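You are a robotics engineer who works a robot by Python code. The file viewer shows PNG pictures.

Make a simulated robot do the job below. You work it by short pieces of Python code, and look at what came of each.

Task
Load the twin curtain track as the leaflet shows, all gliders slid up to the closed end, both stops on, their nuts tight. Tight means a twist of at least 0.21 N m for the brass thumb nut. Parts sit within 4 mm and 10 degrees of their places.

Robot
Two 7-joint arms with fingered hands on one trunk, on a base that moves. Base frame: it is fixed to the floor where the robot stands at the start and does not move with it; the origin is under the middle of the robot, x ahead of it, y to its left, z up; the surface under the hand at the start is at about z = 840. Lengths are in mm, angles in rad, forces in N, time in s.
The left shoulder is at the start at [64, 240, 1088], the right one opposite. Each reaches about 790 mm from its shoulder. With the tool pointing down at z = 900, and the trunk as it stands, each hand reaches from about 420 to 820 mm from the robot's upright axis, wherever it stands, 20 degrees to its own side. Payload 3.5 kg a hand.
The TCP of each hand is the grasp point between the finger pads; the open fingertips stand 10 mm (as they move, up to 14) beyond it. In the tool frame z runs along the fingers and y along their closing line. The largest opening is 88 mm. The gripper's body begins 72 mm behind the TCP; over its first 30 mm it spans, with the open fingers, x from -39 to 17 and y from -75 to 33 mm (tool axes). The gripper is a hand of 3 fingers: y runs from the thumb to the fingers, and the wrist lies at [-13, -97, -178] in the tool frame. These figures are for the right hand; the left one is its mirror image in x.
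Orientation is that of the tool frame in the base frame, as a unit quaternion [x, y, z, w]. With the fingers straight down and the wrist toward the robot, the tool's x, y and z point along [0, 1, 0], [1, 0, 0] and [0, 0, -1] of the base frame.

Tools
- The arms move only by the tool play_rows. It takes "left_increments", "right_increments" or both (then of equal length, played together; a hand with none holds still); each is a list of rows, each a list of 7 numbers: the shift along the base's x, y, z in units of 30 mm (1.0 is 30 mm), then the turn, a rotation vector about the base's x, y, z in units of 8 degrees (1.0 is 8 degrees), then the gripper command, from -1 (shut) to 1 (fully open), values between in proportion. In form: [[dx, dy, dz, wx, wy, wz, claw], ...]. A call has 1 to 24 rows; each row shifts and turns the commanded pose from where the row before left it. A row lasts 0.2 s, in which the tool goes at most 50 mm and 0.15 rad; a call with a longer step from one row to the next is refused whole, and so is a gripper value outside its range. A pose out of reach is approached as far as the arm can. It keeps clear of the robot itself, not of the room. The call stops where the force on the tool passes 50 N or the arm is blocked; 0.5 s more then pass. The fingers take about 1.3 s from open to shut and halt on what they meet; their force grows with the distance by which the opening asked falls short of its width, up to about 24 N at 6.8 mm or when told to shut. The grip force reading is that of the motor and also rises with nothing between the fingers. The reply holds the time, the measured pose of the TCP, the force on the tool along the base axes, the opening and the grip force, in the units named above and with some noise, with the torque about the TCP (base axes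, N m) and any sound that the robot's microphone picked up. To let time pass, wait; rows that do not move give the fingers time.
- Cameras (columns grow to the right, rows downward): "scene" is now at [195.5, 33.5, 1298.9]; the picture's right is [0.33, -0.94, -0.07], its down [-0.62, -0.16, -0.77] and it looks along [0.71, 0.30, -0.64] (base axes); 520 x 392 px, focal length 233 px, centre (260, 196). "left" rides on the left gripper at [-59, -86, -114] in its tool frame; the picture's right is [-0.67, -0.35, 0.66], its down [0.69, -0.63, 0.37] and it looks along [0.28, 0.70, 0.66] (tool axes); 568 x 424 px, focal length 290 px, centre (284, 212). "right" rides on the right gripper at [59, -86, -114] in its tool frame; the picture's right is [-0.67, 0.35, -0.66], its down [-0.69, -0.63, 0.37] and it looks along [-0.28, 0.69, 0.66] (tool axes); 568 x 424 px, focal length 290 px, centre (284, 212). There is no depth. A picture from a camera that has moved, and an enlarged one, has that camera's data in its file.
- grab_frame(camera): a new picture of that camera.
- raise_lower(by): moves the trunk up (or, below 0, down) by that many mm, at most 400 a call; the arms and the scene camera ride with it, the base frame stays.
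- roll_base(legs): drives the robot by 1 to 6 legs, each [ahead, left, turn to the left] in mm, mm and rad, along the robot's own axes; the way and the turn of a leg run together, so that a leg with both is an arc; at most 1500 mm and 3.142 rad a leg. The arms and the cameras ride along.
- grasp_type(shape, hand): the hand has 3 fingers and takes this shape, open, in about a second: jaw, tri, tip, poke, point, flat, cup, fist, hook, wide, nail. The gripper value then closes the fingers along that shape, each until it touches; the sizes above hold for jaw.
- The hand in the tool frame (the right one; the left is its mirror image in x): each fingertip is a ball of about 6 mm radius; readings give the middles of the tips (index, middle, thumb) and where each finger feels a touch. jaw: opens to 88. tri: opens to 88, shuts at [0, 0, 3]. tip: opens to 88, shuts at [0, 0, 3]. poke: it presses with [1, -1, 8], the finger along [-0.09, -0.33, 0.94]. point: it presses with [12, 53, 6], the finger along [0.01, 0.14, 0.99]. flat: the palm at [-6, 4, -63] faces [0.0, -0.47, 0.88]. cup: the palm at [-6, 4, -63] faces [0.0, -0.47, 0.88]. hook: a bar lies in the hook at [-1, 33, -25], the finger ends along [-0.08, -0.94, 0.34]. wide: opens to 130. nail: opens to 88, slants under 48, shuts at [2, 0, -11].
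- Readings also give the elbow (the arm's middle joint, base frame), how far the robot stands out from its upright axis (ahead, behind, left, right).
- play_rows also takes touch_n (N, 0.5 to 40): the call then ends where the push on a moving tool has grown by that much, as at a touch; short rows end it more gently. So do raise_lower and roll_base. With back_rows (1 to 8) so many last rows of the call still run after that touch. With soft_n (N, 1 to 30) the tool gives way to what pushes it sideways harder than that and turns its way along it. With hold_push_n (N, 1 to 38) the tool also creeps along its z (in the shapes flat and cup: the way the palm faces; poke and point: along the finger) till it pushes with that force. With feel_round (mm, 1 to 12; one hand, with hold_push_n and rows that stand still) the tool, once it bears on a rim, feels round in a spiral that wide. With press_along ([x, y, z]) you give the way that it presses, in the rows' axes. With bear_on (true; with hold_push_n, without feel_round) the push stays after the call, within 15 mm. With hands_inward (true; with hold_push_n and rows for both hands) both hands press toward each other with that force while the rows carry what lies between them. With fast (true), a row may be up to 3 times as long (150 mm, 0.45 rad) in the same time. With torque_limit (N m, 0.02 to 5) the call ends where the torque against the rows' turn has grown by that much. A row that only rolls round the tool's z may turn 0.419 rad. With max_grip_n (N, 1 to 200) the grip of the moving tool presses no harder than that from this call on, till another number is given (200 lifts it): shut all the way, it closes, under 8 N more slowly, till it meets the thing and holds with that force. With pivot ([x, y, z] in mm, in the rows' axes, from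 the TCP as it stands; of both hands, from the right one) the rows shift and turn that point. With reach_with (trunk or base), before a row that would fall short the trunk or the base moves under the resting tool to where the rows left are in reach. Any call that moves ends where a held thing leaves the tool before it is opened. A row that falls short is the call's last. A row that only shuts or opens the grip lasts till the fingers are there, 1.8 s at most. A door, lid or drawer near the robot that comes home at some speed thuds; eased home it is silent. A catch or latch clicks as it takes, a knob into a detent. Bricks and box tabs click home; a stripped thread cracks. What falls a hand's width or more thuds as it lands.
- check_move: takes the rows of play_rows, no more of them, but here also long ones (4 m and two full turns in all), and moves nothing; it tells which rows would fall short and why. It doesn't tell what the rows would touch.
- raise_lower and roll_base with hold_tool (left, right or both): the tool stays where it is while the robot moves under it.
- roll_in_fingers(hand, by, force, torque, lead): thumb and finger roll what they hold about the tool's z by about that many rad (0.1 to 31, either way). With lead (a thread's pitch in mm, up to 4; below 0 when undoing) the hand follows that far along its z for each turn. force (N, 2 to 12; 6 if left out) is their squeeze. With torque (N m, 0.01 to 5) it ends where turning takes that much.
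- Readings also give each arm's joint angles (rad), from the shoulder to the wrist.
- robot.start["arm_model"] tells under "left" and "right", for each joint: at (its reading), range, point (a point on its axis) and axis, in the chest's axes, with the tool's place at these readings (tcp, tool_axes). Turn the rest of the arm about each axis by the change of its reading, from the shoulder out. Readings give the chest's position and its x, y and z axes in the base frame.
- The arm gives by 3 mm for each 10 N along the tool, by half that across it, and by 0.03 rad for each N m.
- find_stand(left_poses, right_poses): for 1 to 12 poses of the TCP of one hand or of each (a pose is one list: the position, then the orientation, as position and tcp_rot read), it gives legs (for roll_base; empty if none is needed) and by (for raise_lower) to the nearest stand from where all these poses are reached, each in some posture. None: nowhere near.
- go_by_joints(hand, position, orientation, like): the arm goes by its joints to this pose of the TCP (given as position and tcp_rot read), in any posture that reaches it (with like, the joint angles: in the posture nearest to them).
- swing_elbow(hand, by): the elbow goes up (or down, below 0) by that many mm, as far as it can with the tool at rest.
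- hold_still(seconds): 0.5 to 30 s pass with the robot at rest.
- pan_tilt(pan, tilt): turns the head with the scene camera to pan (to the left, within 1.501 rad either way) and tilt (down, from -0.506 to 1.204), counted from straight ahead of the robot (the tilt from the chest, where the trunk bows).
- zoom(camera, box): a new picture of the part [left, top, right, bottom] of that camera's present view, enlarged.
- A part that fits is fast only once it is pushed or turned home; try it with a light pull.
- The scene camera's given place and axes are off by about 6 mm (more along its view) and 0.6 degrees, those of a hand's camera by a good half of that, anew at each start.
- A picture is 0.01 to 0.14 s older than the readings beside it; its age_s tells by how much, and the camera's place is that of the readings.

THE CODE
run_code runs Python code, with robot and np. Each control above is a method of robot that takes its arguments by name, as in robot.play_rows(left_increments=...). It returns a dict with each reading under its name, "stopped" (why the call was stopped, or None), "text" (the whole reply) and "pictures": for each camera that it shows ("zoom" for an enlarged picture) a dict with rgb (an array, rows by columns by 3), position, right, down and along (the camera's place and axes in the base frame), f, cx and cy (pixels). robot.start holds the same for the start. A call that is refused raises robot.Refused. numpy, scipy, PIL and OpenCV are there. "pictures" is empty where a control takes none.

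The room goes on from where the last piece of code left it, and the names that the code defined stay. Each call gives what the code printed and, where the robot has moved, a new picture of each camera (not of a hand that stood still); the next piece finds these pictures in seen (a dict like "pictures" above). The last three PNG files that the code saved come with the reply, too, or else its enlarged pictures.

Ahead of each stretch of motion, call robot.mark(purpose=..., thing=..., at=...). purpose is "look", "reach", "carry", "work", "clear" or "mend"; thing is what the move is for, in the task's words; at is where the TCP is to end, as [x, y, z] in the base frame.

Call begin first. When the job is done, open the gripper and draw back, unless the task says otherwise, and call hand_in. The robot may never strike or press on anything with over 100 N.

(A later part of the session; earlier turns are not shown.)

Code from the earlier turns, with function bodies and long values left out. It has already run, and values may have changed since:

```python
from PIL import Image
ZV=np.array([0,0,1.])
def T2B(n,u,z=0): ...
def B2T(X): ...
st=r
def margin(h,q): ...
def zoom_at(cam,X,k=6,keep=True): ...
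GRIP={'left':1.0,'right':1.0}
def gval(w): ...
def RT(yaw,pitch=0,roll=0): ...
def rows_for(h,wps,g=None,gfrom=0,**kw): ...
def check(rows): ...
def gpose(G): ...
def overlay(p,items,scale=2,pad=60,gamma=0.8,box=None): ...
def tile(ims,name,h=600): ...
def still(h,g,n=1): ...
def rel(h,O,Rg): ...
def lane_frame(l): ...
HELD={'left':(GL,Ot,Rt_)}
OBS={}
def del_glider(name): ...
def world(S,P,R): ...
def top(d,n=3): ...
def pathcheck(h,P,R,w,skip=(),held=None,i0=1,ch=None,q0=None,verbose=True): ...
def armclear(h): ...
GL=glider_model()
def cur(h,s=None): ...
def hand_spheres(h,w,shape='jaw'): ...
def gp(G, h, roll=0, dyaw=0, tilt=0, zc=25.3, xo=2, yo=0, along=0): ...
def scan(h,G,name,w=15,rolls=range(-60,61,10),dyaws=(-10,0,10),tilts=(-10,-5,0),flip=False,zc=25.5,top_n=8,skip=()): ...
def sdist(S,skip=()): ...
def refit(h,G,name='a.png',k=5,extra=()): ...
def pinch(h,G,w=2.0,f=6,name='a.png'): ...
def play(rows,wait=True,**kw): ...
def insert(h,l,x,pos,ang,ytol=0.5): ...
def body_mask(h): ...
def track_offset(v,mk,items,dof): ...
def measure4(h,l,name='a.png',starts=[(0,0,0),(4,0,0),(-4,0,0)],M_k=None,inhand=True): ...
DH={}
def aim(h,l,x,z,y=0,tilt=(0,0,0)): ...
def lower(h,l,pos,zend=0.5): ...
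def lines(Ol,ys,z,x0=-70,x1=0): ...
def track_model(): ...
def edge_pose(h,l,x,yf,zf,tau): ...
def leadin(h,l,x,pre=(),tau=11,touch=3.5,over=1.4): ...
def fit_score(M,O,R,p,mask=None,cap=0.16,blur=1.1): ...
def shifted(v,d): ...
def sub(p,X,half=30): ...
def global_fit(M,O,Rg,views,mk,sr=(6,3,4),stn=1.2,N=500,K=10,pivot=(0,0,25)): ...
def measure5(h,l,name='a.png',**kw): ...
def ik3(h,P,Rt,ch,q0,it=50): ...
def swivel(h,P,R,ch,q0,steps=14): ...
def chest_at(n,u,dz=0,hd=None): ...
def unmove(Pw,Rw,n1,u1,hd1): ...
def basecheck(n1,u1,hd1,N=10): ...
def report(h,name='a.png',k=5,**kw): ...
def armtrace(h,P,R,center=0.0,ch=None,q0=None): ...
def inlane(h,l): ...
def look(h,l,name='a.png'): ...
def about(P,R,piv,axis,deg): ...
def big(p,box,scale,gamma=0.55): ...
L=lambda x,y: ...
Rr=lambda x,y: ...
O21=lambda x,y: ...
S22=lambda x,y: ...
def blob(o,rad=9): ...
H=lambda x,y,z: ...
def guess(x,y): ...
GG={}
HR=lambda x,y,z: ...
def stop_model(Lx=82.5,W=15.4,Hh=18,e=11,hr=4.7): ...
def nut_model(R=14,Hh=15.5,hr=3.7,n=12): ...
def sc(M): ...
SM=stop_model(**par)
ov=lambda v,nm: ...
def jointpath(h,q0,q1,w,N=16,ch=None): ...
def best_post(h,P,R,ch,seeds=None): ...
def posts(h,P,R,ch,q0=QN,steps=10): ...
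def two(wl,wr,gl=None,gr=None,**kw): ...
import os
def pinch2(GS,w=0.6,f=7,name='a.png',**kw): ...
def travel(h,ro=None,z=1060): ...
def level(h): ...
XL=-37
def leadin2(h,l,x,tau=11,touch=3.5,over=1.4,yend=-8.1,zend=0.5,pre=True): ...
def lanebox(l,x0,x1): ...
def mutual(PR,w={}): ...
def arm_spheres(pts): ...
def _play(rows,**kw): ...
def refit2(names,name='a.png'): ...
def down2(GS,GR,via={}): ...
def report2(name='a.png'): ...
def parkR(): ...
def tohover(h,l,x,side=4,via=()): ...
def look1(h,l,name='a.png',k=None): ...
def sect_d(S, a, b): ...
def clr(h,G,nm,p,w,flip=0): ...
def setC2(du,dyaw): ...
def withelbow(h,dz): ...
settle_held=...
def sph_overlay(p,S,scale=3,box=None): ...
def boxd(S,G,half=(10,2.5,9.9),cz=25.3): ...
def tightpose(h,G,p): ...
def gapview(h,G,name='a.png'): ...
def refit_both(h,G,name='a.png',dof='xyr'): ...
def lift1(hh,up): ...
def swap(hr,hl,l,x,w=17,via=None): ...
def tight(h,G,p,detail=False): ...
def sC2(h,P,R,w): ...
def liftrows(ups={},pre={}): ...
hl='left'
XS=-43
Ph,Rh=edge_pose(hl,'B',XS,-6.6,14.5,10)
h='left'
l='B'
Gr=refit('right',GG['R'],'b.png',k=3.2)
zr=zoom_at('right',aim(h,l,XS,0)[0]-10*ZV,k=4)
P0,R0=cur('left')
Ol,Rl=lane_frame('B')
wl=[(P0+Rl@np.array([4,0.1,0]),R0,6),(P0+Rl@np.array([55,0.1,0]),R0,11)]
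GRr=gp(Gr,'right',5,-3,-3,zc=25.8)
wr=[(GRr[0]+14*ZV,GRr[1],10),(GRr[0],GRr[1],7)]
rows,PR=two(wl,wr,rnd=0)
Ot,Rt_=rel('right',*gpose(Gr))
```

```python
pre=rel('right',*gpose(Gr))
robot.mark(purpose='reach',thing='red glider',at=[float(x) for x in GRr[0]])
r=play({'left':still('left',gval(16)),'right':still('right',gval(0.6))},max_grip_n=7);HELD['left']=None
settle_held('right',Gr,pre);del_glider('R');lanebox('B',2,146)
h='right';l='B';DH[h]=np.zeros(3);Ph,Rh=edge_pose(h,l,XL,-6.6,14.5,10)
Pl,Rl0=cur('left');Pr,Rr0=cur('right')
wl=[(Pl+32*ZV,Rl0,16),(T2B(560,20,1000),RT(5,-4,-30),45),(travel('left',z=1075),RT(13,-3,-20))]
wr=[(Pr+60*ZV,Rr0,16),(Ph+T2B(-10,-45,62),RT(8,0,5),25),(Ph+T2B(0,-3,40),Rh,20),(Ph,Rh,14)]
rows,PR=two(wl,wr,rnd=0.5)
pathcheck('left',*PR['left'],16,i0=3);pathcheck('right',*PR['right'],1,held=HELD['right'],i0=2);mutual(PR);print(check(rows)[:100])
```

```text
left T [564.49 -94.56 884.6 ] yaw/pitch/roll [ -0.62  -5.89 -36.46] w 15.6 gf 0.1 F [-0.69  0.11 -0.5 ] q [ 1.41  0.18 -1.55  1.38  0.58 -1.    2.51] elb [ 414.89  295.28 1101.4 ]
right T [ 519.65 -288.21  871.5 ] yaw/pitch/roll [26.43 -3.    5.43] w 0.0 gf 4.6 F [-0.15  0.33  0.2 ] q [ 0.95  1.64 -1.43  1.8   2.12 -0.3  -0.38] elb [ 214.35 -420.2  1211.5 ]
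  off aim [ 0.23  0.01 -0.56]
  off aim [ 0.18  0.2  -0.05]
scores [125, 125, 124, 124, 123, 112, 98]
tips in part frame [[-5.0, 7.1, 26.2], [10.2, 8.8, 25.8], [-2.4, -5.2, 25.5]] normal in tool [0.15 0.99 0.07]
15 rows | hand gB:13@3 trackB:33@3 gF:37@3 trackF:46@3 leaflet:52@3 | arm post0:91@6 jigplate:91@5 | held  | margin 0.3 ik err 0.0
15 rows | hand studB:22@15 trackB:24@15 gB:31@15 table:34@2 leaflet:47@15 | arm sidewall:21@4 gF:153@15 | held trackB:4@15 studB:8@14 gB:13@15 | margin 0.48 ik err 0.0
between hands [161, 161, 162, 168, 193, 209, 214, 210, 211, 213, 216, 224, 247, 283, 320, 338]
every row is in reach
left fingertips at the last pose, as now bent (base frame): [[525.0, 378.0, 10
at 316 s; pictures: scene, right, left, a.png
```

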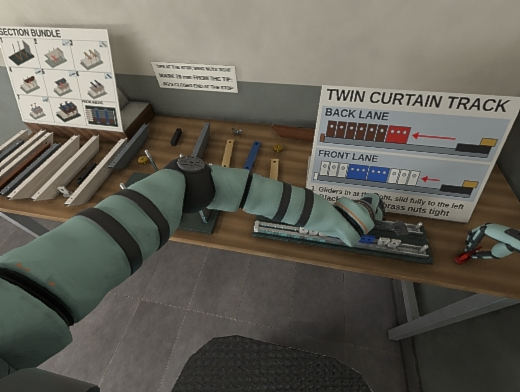

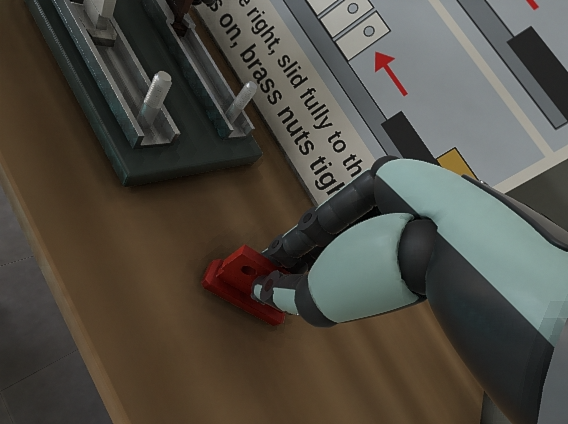

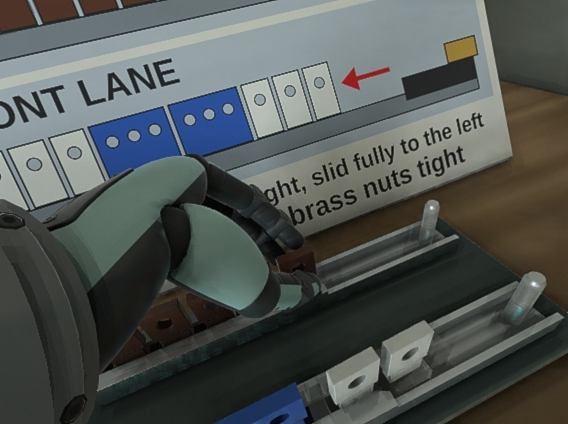

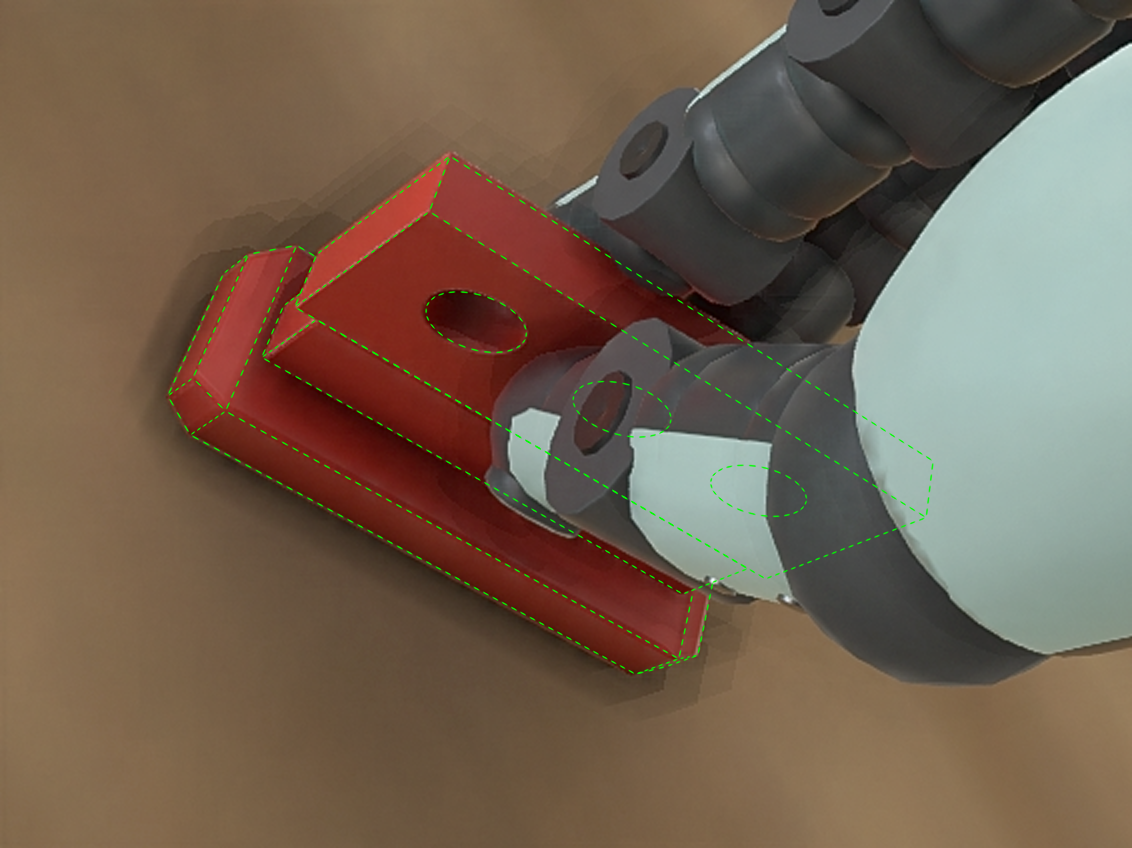

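```python
wr=[(Pr+60*ZV,Rr0,16),(Ph+T2B(-10,-45,55),RT(8,0,5),22),(Ph+T2B(0,0,27),Rh,16)]
rows,PR=two(wl,wr,rnd=0.5);pathcheck('right',*PR['right'],1,held=HELD['right'],i0=2)
robot.mark(purpose='carry',thing='red glider',at=[float(x) for x in aim(h,l,XL,0)[0]])
r=play(rows);measure5(h,l)
```

```text
14 rows | hand table:34@2 studB:38@14 gB:43@14 trackB:51@14 leaflet:60@14 | arm sidewall:21@4 table:171@2 | held studB:13@14 table:14@2 gB:14@14 | margin 0.48 ik err 0.0
left T [ 562.97  295.77 1074.5 ] yaw/pitch/roll [ 13.25  -2.8  -20.38] w 16.0 gf 0.1 F [-0.2   0.03 -0.3 ] q [ 1.66  1.45 -1.43  2.23  1.38 -1.2   2.06] elb [ 288.88  587.43 1276.8 ]
right T [ 571.69 -145.34  927.1 ] yaw/pitch/roll [-8.11  6.23  3.52] w 0.7 gf 5.2 F [ 0.46  0.33 -0.7 ] q [ 1.4   1.3  -1.52  2.    1.29 -1.17  1.74] elb [ 317.59 -365.7  1213.2 ]
  off aim [ 3.63 -1.23  0.99]
  off aim [-0.95  0.01  0.03]
scores [431, 429, 429, 429, 429, 429, 429]
track seen [ 1.35  0.88 -0.68] [-0.   -0.09  0.  ] | part in lane [-36.89   0.48  43.86] [10.99 -0.56 -8.54]
at 320 s; pictures: scene, right, left, a.png
```

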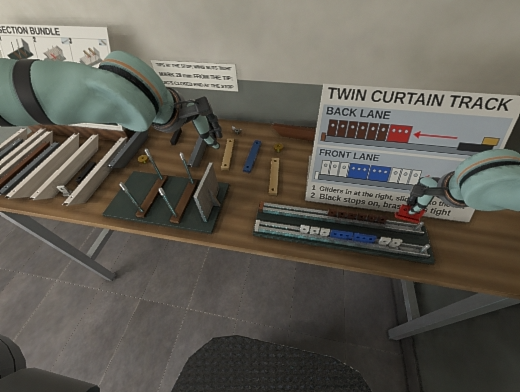

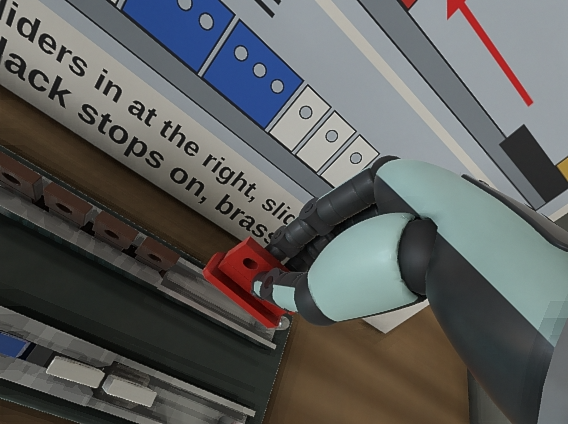

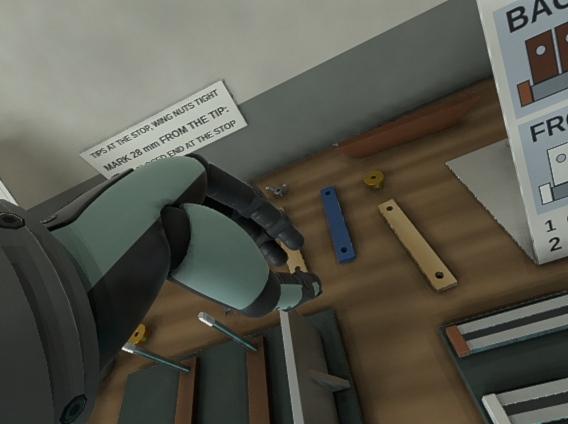

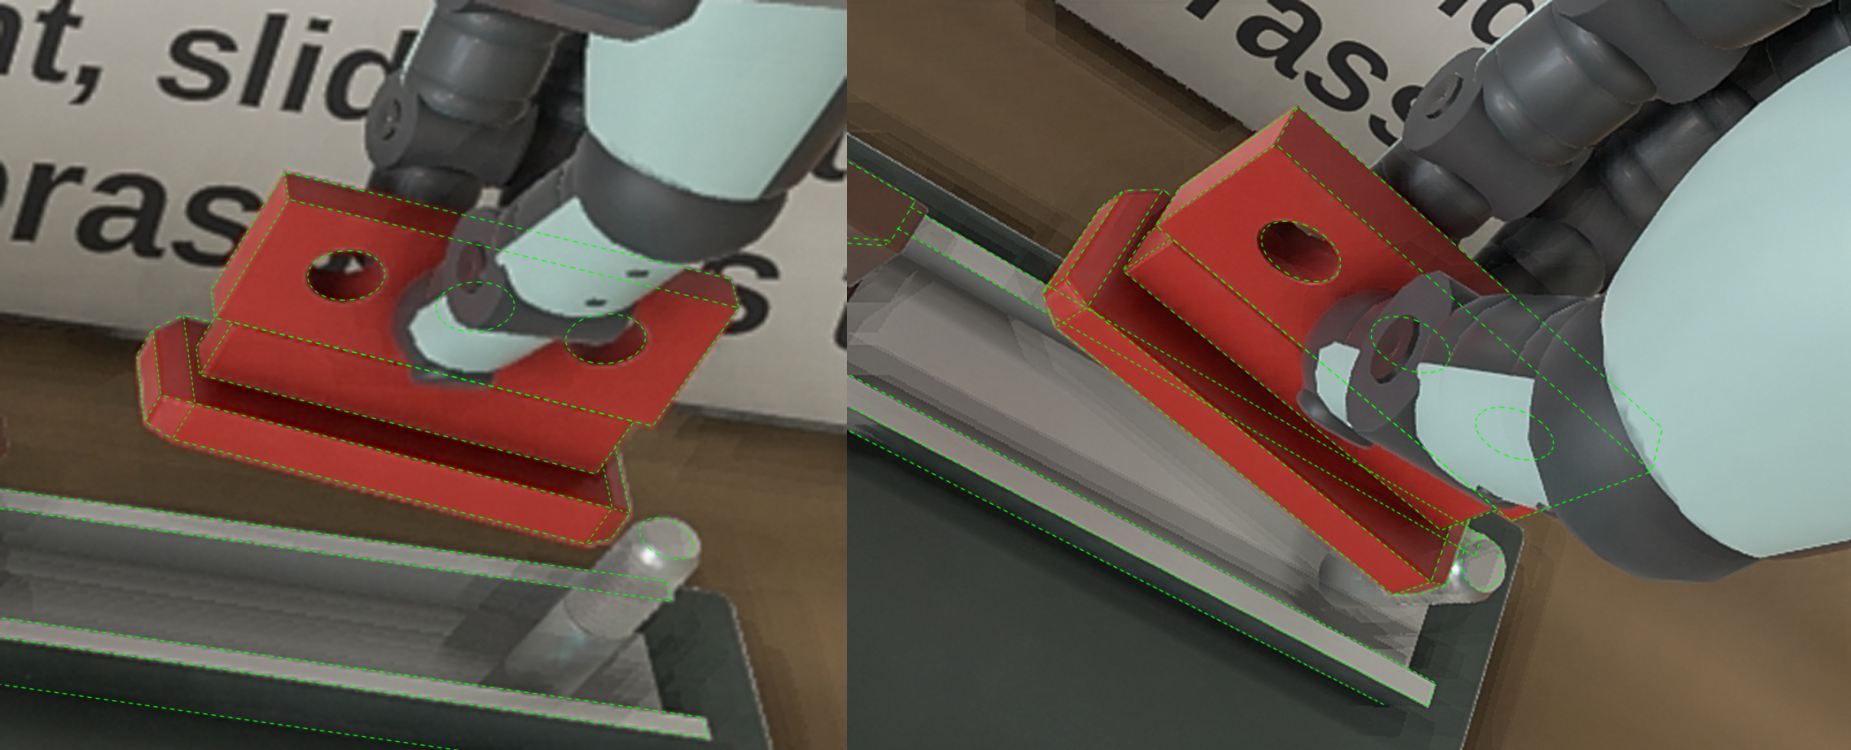

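```python
import inspect
h='right';l='B';XL=-37
Ph,Rh=edge_pose(h,l,XL,-6.6,14.5,10)
rows,P,R=rows_for(h,[(Ph,Rh,12)])
pathcheck(h,P,R,1,held=HELD[h]);print(check({h:rows})[:300]);print(len(rows),B2T(Ph),st['robot x, y, heading'])
```

```text
4 rows | hand trackB:23@4 studB:24@4 gB:28@4 gF:47@4 leaflet:47@4 | arm sidewall:76@4 gF:153@4 | held trackB:3@4 studB:10@2 gB:11@2 | margin 0.52 ik err 0.0
every row is in reach
right fingertips at the last pose, as now bent (base frame): [[589.0, -50.0, 896.0], [592.0, -65.0, 896.0], [577.0, -56.0, 897.0]]
4 [ 569.5  -143.07  898.79] [53.5, 115.7, 0.15]
at 320 s; pictures: scene
```

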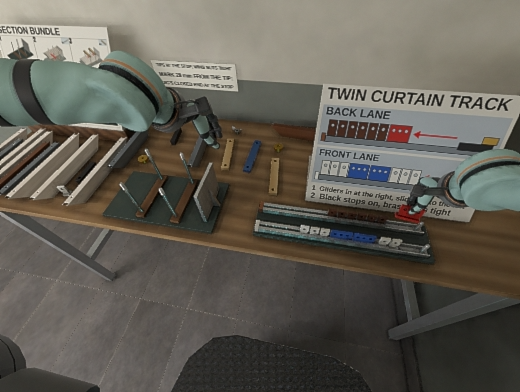

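```python
robot.mark(purpose='carry',thing='red glider',at=[float(v) for v in aim(h,l,XL,0.5)[0]])
r=play({h:rows},touch_n=4)
pos,ang=measure5(h,l)
```

```text
right T [ 569.43 -143.58  900.7 ] yaw/pitch/roll [-0.13  5.57  2.78] w 0.8 gf 5.2 F [-0.04  0.41 -0.3 ] q [ 1.33  1.29 -1.52  1.97  1.19 -1.04  1.57] elb [ 318.2 -366.3 1199.4]
  off aim [ 0.58 -1.54  1.3 ]
scores [365, 365, 365, 364, 364, 364, 364]
track seen [0.16 0.18 0.13] [ 0.   -0.03  0.  ] | part in lane [-37.72   1.63  16.34] [10.92 -0.55  1.76]
at 322 s; pictures: scene, right, a.png
```

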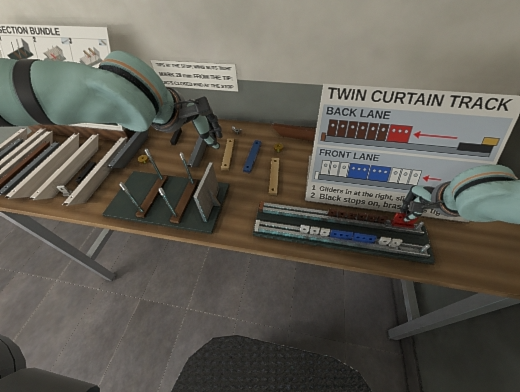

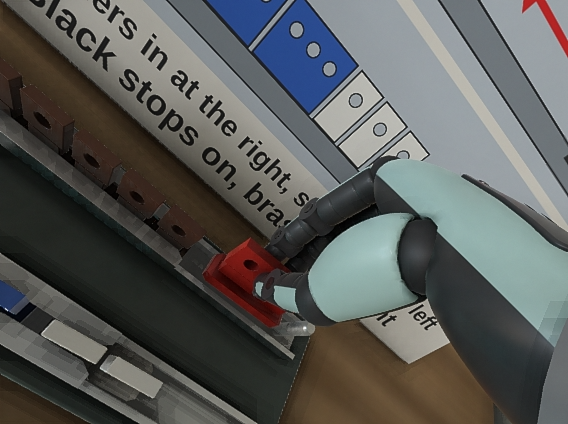

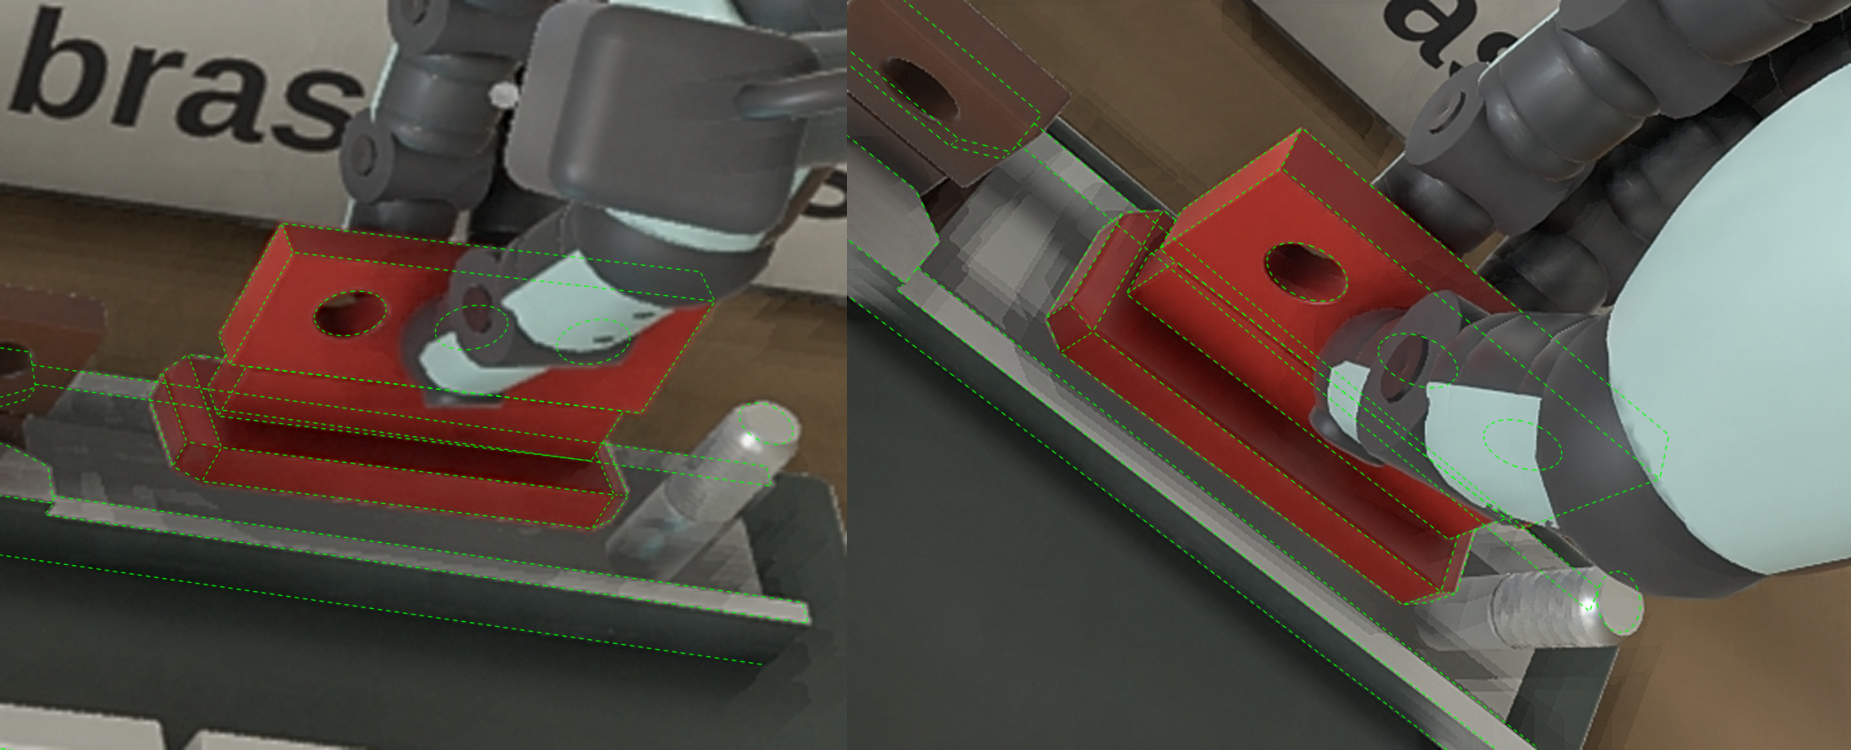

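```python
r=leadin2(h,l,XL)
print(r['stopped'])
look(h,l)
```

```text
right T [ 566.42 -143.42  885.1 ] yaw/pitch/roll [-1.7  -5.53  2.75] w 0.8 gf 4.7 F [ 0.75 -1.03  0.8 ] q [ 1.18  1.3  -1.47  2.08  0.78 -1.09  1.87] elb [ 302.52 -376.24 1174.5 ]
  off aim [-0.15  1.85 -0.89]
mean F in lane [0.28 0.3  0.75]
None
in lane (array([-35.2 ,  -0.03,  -0.4 ]), array([-0.13,  0.09,  0.13])) F [ 0.75 -1.03  0.8 ] gf 4.7
at 324 s; pictures: scene, right, a.png
```

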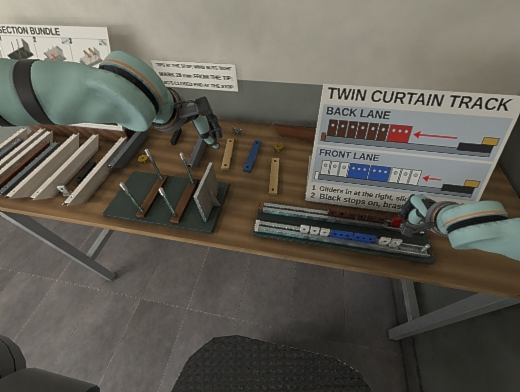

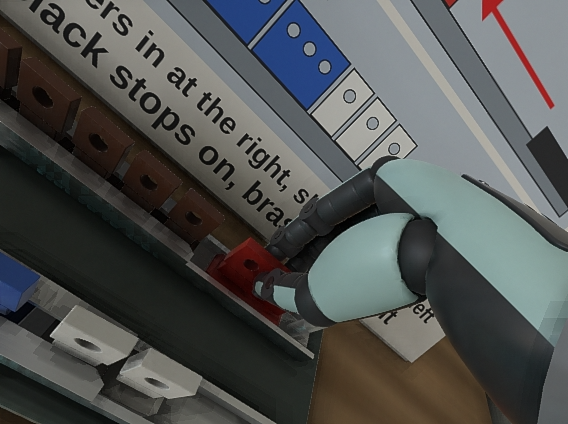

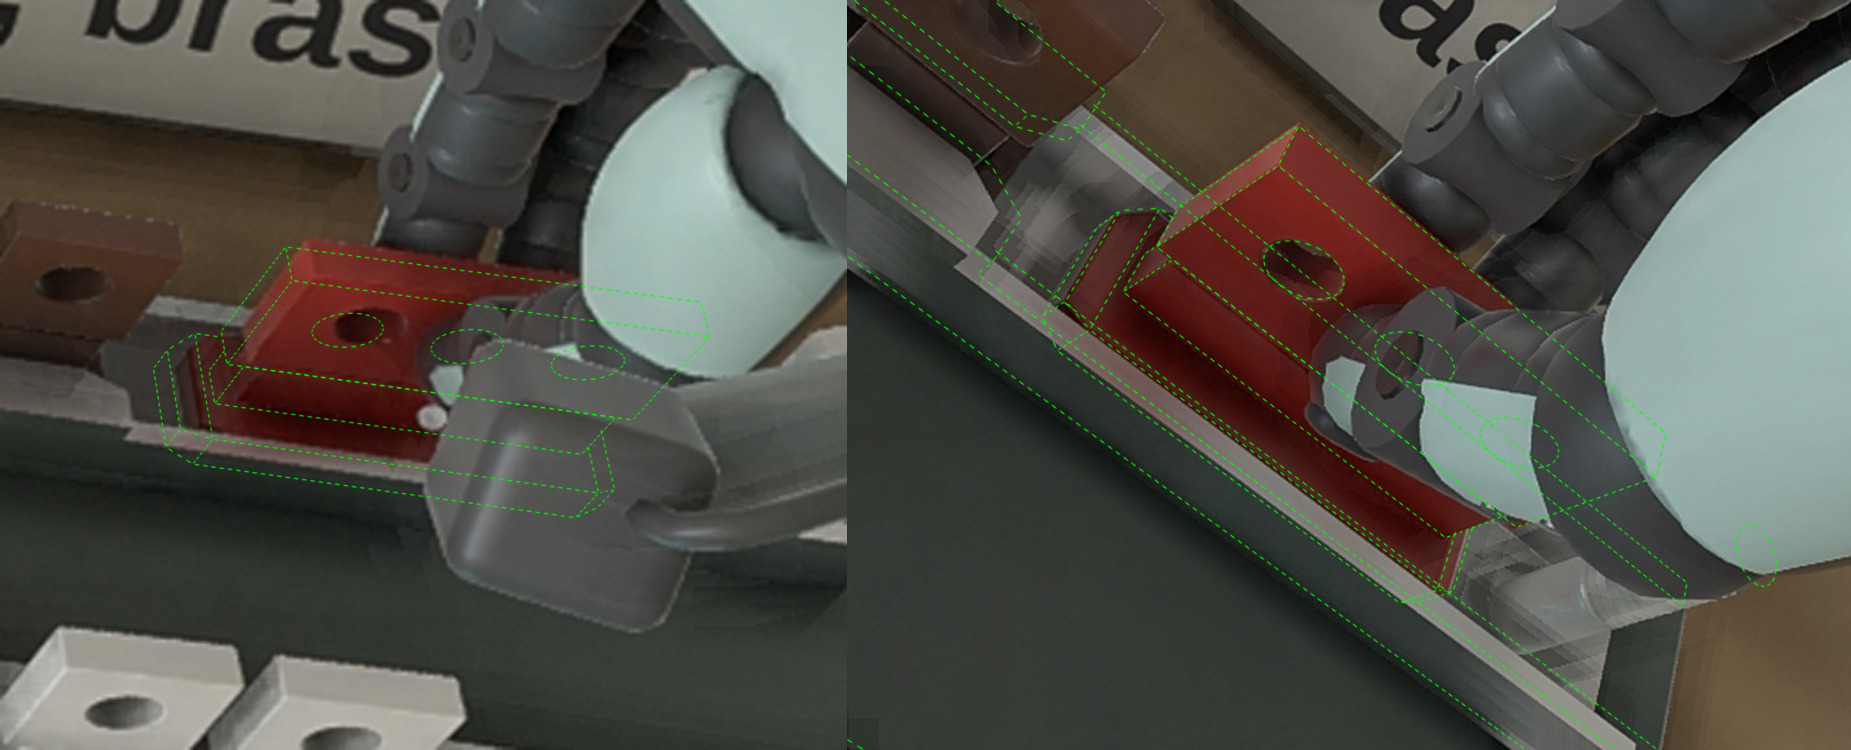

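```python
P0,R0=cur(h);Ol,Rl=lane_frame(l)
rows,P,R=rows_for(h,[(P0+Rl@np.array([4,0,.3]),R0,6),(P0+Rl@np.array([180,0,.3]),R0,12)],rnd=0)
pathcheck(h,P,R,1,skip=('gB',));print(check({h:rows})[:300])
print(B2T(cur('left')[0]))
print([k for k in OBS])
```

```text
17 rows | hand trackB:8@1 studB:25@1 gF:30@17 table:33@1 trackF:35@17 | arm sidewall:69@1 gF:124@4 | held  | margin 0.44 ik err 0.0
every row is in reach
right fingertips at the last pose, as now bent (base frame): [[558.0, 129.0, 883.0], [561.0, 114.0, 882.0], [546.0, 122.0, 882.0]]
[ 562.91  295.98 1074.5 ]
['table', 'shelf', 'C3', 'G4', 'leaflet2', 'C1', 'C2', 'leftsects', 'wall', 'sidewall', 'leaflet', 'leafbase', 'brownsect', 'jigplate', 'jigbase', 'post0', 'post1', 'post2', 'post3', 'trackF', 'trackB', 'studF', 'studB', 'nut1', 'gF', 'bluebar2', 'gB', 'wing', 'GL', 'GR', 'prop2', 'W5', 'W5_foot', 'SA', 'SB', 'N2', 'leaflet_top']
at 324 s; pictures: scene
```

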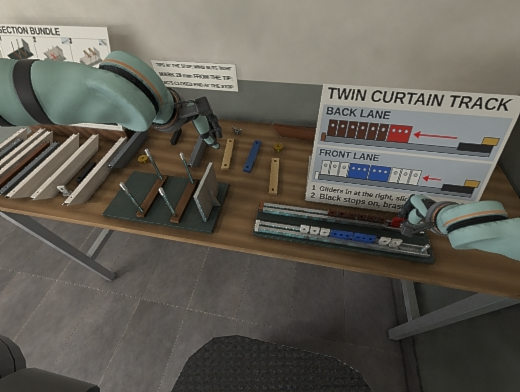

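```python
robot.mark(purpose='work',thing='red glider, pushing the back lane gliders to the closed end',at=[float(v) for v in P0+Rl@np.array([175,0,0])])
r=play({h:rows},touch_n=6)
print(r['stopped'])
look(h,l)
```

```text
right T [564.78  36.1  885.2 ] yaw/pitch/roll [-1.69 -5.52  2.59] w 1.2 gf 7.4 F [-0.63 -4.76  1.9 ] q [ 1.29  0.75 -1.46  1.95  0.96 -1.59  2.19] elb [ 396.64 -251.15 1128.7 ]
  off aim [-0.99 -1.35  1.53]
None
in lane (array([143.45,   0.94,   1.43]), array([-0.2 ,  0.1 ,  0.04])) F [-0.63 -4.76  1.9 ] gf 7.4
at 332 s; pictures: scene, right, a.png
```

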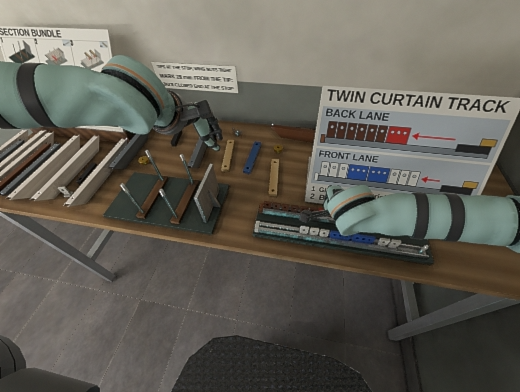

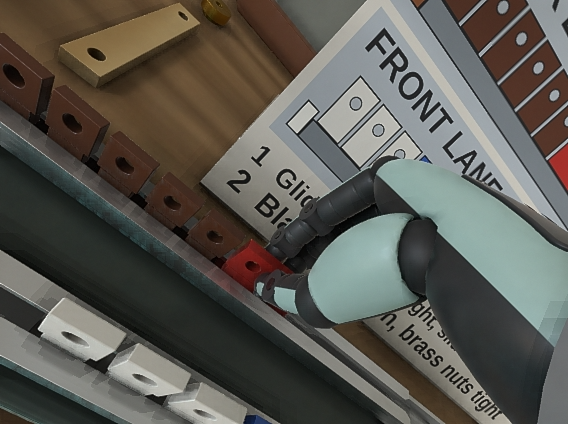

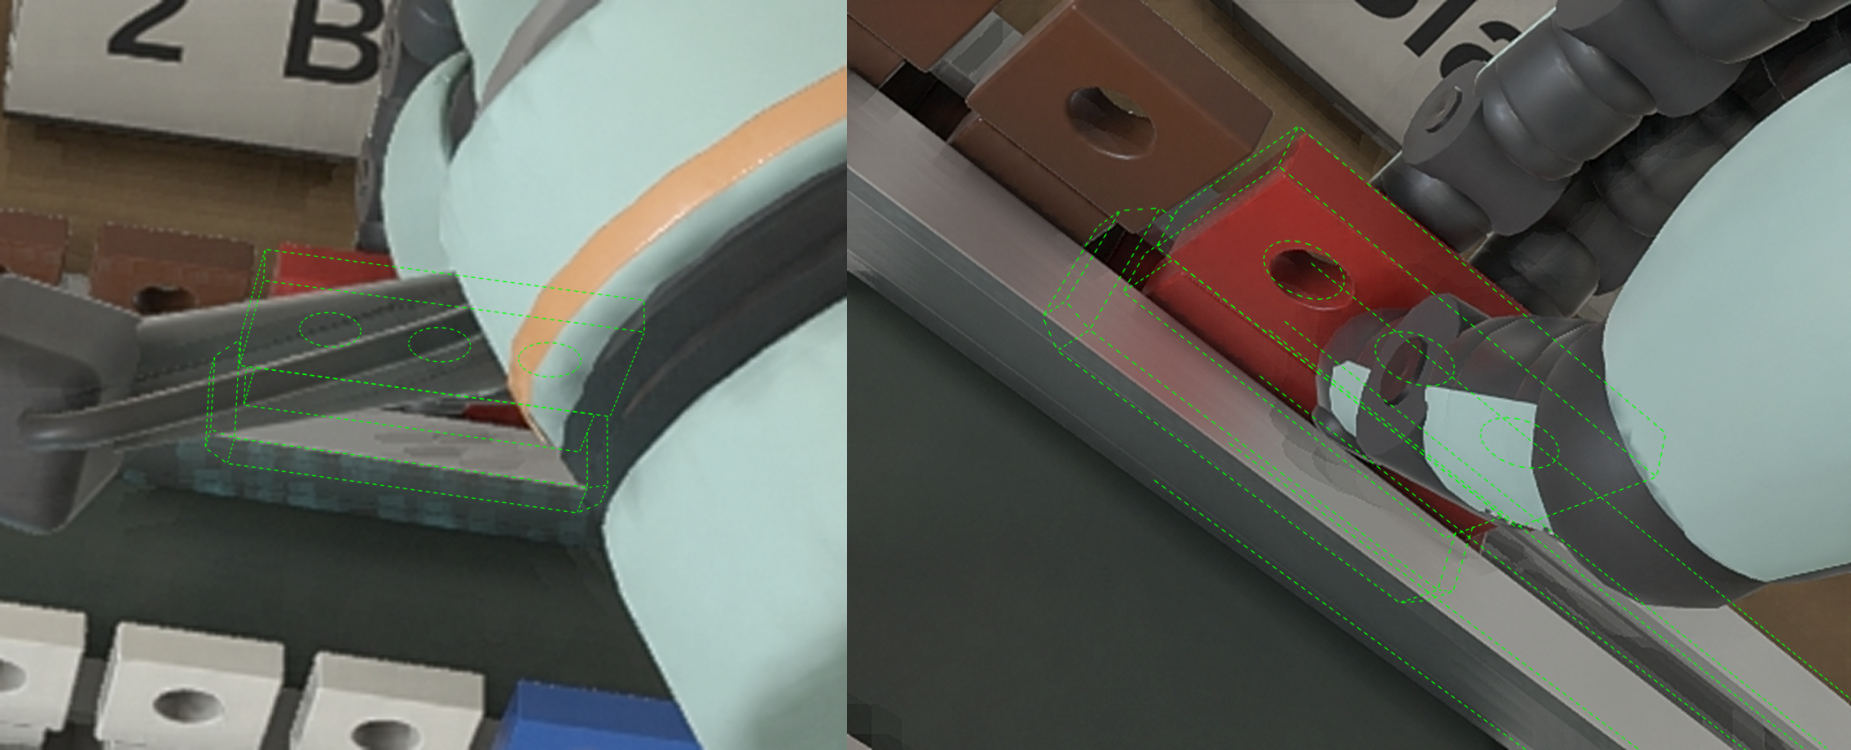

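```python
Ol,Rl=lane_frame('B')
zs=zoom_at('scene',Ol+Rl@np.array([275,0,15]),k=6)
zl=zoom_at('left',Ol+Rl@np.array([275,0,15]),k=4)
Ms=[(GL,Ol+Rl@np.array([309-12-24*i,0,0]),Rl) for i in range(6)]
tile([big(zs,2) if False else overlay(zs,[],scale=2,box=[0,0,520,392]),overlay(zs,Ms,scale=2,box=[0,0,520,392]),overlay(zl,Ms,scale=2,box=[0,0,568,424])],'a.png',620)
```

```text
at 332 s; pictures: a.png
```

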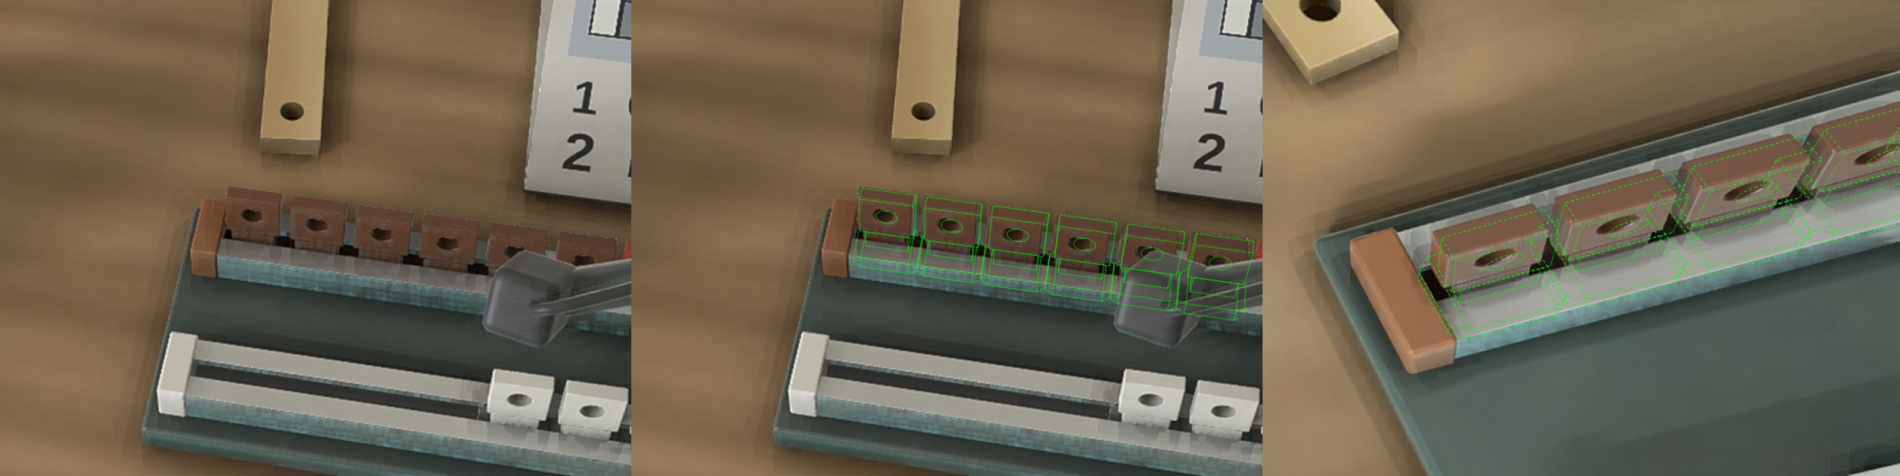

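```python
zl=zoom_at('left',Ol+Rl@np.array([298,0,10]),k=8)
zl2=zoom_at('left',Ol+Rl@np.array([215,0,10]),k=3.2)
tile([overlay(zl,[],scale=2,box=[0,0,568,424]),overlay(zl2,Ms,scale=2,box=[0,0,568,424])],'a.png',700)
```

```text
at 332 s; pictures: a.png
```

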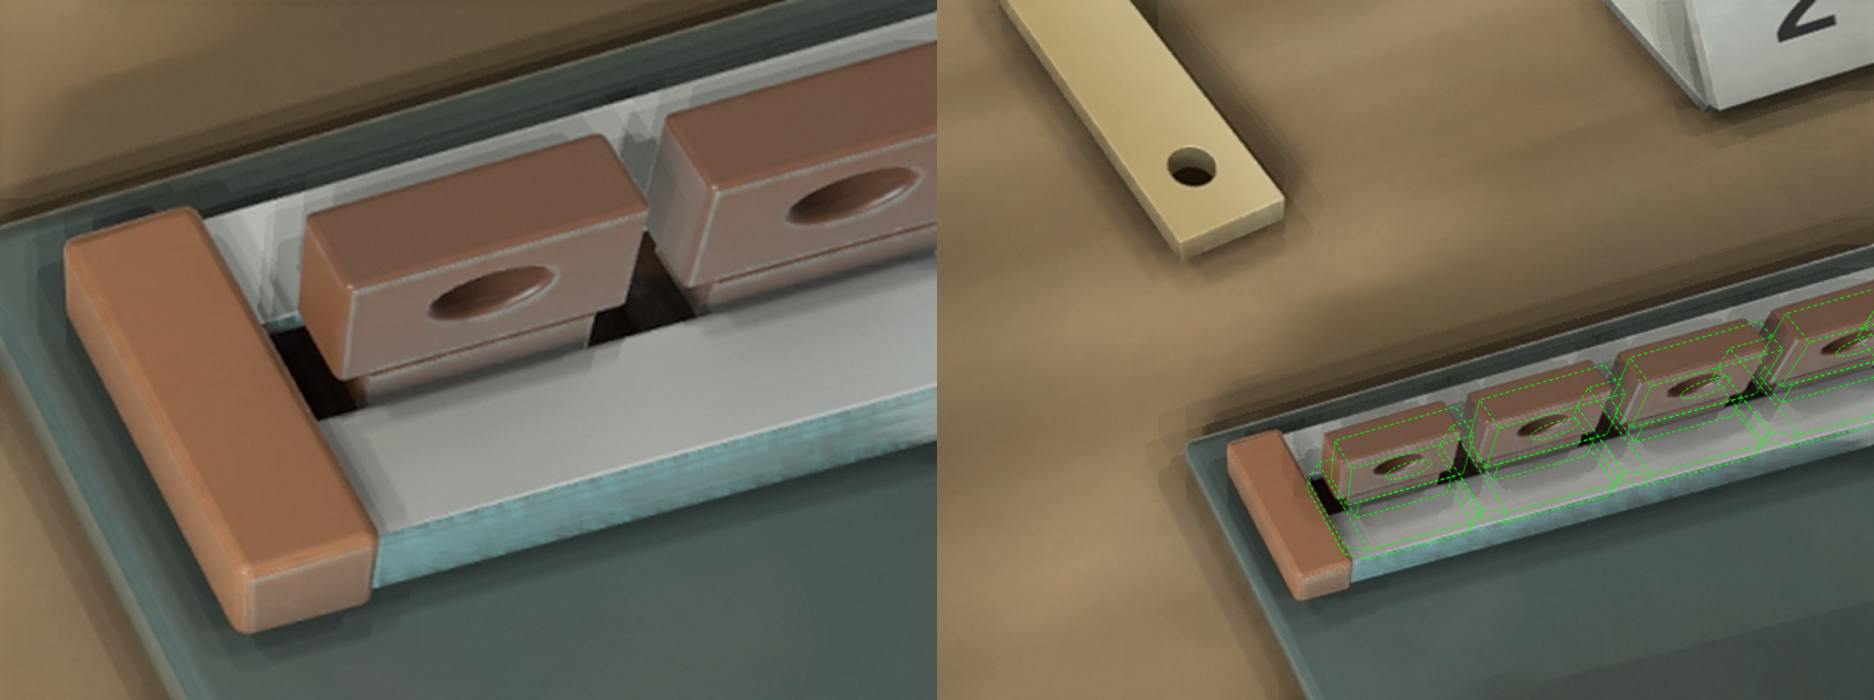

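```python
GG['SA']['M']=SM;GG['SB']['M']=SM
print(SM.V.min(0) if hasattr(SM,'V') else SM.P.min(0),SM.P.max(0),SM.hole)
def gps(G,h,roll=0,tilt=0,flip=0,zc=12,along=0):
    G2=dict(G);G2['yaw']=G['yaw']+180*flip
    return gp(G2,h,roll,0,tilt,zc=zc,along=along)
S=hand_spheres('right',30)
for ro in(-30,-20,-10,0,10):
  for ti in(-10,0,10):
    P,R=gps(GG['SA'],'right',ro,ti,1)
    d=sdist(world(S,P,R),('SA',))
    # same grasp at the front bay
    Ot,Rt_=R.T@(GG['SA']['c']-P),R.T@gpose(GG['SA'])[1]
    Ol,Rl=lane_frame('F');Rp=Rl@Rt_.T;Pp=Ol+Rl@np.array([-75.8+30,0,0])-Rp@Ot
    out=[]
    for b in[(200,650),(200,735),(200,820)]:
        ch=chest_at(*b,-70);bp=best_post('right',P,R,ch)
        out.append(None if bp is None else (round(margin('right',bp[0]),2),top(sdist(arm_spheres(bp[1])),1)))
    o2=[]
    for b in[(75,110),(85,60)]:
        bp=best_post('right',Pp,Rp,chest_at(*b,-70));o2.append(None if bp is None else (round(margin('right',bp[0]),2),top(sdist(arm_spheres(bp[1])),1)))
    print(ro,ti,top(d,3),out,'| place',o2)
```

```text
[-42.   -8.1   0. ] [42.   8.1 17. ] [-30.   0.   0.]
-30 -10 table:1 GR:13 GL:69 [(0.76, 'jigplate:-23'), (0.87, 'post1:-38'), (0.87, 'post1:-27')] | place [(0.29, 'gF:125'), (0.32, 'table:124')]
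-30 0 table:3 GR:30 GL:63 [(0.87, 'post1:-1'), (0.91, 'post1:-31'), (1.0, 'post0:-17')] | place [(0.34, 'table:119'), (0.35, 'table:114')]
-30 10 table:-1 GR:48 GL:59 [(0.87, 'post1:3'), (1.0, 'post1:-8'), (1.07, 'post0:-7')] | place [(0.41, 'table:109'), (0.43, 'table:103')]
-20 -10 table:1 GR:31 GL:69 [(0.74, 'post1:-6'), (0.79, 'post1:-22'), (0.62, 'post1:-1')] | place [(0.25, 'gF:135'), (0.25, 'table:131')]
-20 0 table:4 GR:49 GL:63 [(0.76, 'post1:-3'), (0.9, 'post1:-11'), (0.8, 'post1:3')] | place [(0.3, 'table:129'), (0.3, 'table:119')]
-20 10 table:0 GL:58 GR:67 [(0.78, 'post1:9'), (0.92, 'post1:1'), (0.93, 'post1:13')] | place [(0.39, 'table:117'), (0.38, 'table:104')]
-10 -10 table:1 GR:47 GL:68 [(0.39, 'post1:11'), (0.37, 'post1:16'), None] | place [(0.23, 'gF:140'), (0.21, 'table:136')]
-10 0 table:5 GL:62 GR:63 [(0.54, 'post1:48'), (0.6, 'post1:35'), (0.43, 'post3:31')] | place [(0.29, 'gF:138'), (0.27, 'table:124')]
-10 10 table:1 GL:58 GR:70 [(0.59, 'post1:62'), (0.7, 'post1:25'), (0.65, 'post3:33')] | place [(0.38, 'table:128'), (0.36, 'table:108')]
0 -10 table:2 GR:56 GL:67 [None, None, None] | place [(0.24, 'studF:143'), (0.2, 'table:140')]
0 0 table:5 GL:61 GR:63 [None, None, None] | place [(0.3, 'sidewall:136'), (0.26, 'table:129')]
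0 10 table:2 GL:57 GR:70 [None, None, None] | place [(0.39, 'sidewall:116'), (0.34, 'table:120')]
10 -10 table:2 wall:39 GR:53 [None, None, None] | place [(0.28, 'sidewall:125'), (0.21, 'sidewall:134')]
10 0 table:5 wall:42 GL:61 [None, None, None] | place [(0.33, 'sidewall:127'), (0.27, 'sidewall:108')]
10 10 table:1 wall:47 GL:57 [None, None, None] | place [(0.42, 'sidewall:100'), (0.35, 'sidewall:96')]
at 332 s; pictures: none, as the robot has not moved
```

```python
G=GG['W5'];o=scan('left',G,'W5',w=15,rolls=range(-40,21,5),dyaws=(-10,-5,0,5,10),tilts=(-5,0,5),top_n=14)
for ro,dy,ti in[(-20,0,0),(-10,0,0),(-25,0,0)]:
    P,R=gp(G,'left',ro,dy,ti,zc=25.5)
    print(ro,dy,ti)
    for bn in(60,90,120,150,180):
        row=[]
        for bu in(450,520,590,660,730):
            bp=best_post('left',P,R,chest_at(bn,bu,-70));row.append(None if bp is None else round(margin('left',bp[0]),2))
        print('  ',bn,row)
```

```text
roll 5 dyaw -5 tilt 0 table:19 SB:19 C2:19
  roll 10 dyaw 0 tilt 0 SB:18 table:18 C2:19
  roll 10 dyaw -5 tilt 0 table:18 SB:19 C2:21
  roll 0 dyaw -10 tilt 0 table:19 SB:20 C2:20
  roll -5 dyaw -10 tilt 0 C2:19 table:19 SB:21
  roll 5 dyaw -10 tilt 0 table:19 SB:20 C2:22
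  roll 10 dyaw -10 tilt 0 table:18 SB:19 C2:23
  roll 0 dyaw -5 tilt 0 C2:18 table:19 SB:20
  roll 5 dyaw 0 tilt -5 table:17 C2:18 SB:20
  roll 15 dyaw -5 tilt 0 SB:18 table:18 C2:21
  roll 15 dyaw 0 tilt 0 SB:17 table:18 C2:20
  roll 10 dyaw 0 tilt -5 table:17 C2:19 SB:20
  roll 0 dyaw -5 tilt -5 table:18 C2:18 SB:21
  roll 5 dyaw 0 tilt 0 C2:17 table:19 SB:19
-20 0 0
   60 [0.53, 0.43, 0.38, 0.39, 0.46]
   90 [0.44, 0.33, 0.28, 0.29, 0.37]
   120 [0.35, 0.23, 0.18, 0.2, 0.28]
   150 [0.27, 0.15, 0.09, 0.11, 0.2]
   180 [0.2, 0.07, None, 0.02, 0.12]
-10 0 0
   60 [0.49, 0.4, 0.38, 0.42, 0.51]
   90 [0.39, 0.3, 0.28, 0.32, 0.41]
   120 [0.3, 0.2, 0.18, 0.22, 0.32]
   150 [0.21, 0.11, 0.09, 0.14, 0.24]
   180 [0.13, 0.03, None, 0.04, 0.17]
-25 0 0
   60 [0.56, 0.44, 0.38, 0.38, 0.44]
   90 [0.47, 0.35, 0.28, 0.29, 0.35]
   120 [0.38, 0.26, 0.19, 0.19, 0.26]
   150 [0.31, 0.17, 0.1, 0.11, 0.18]
   180 [0.24, 0.1, 0.02, 0.02, 0.11]
at 332 s; pictures: none, as the robot has not moved
```

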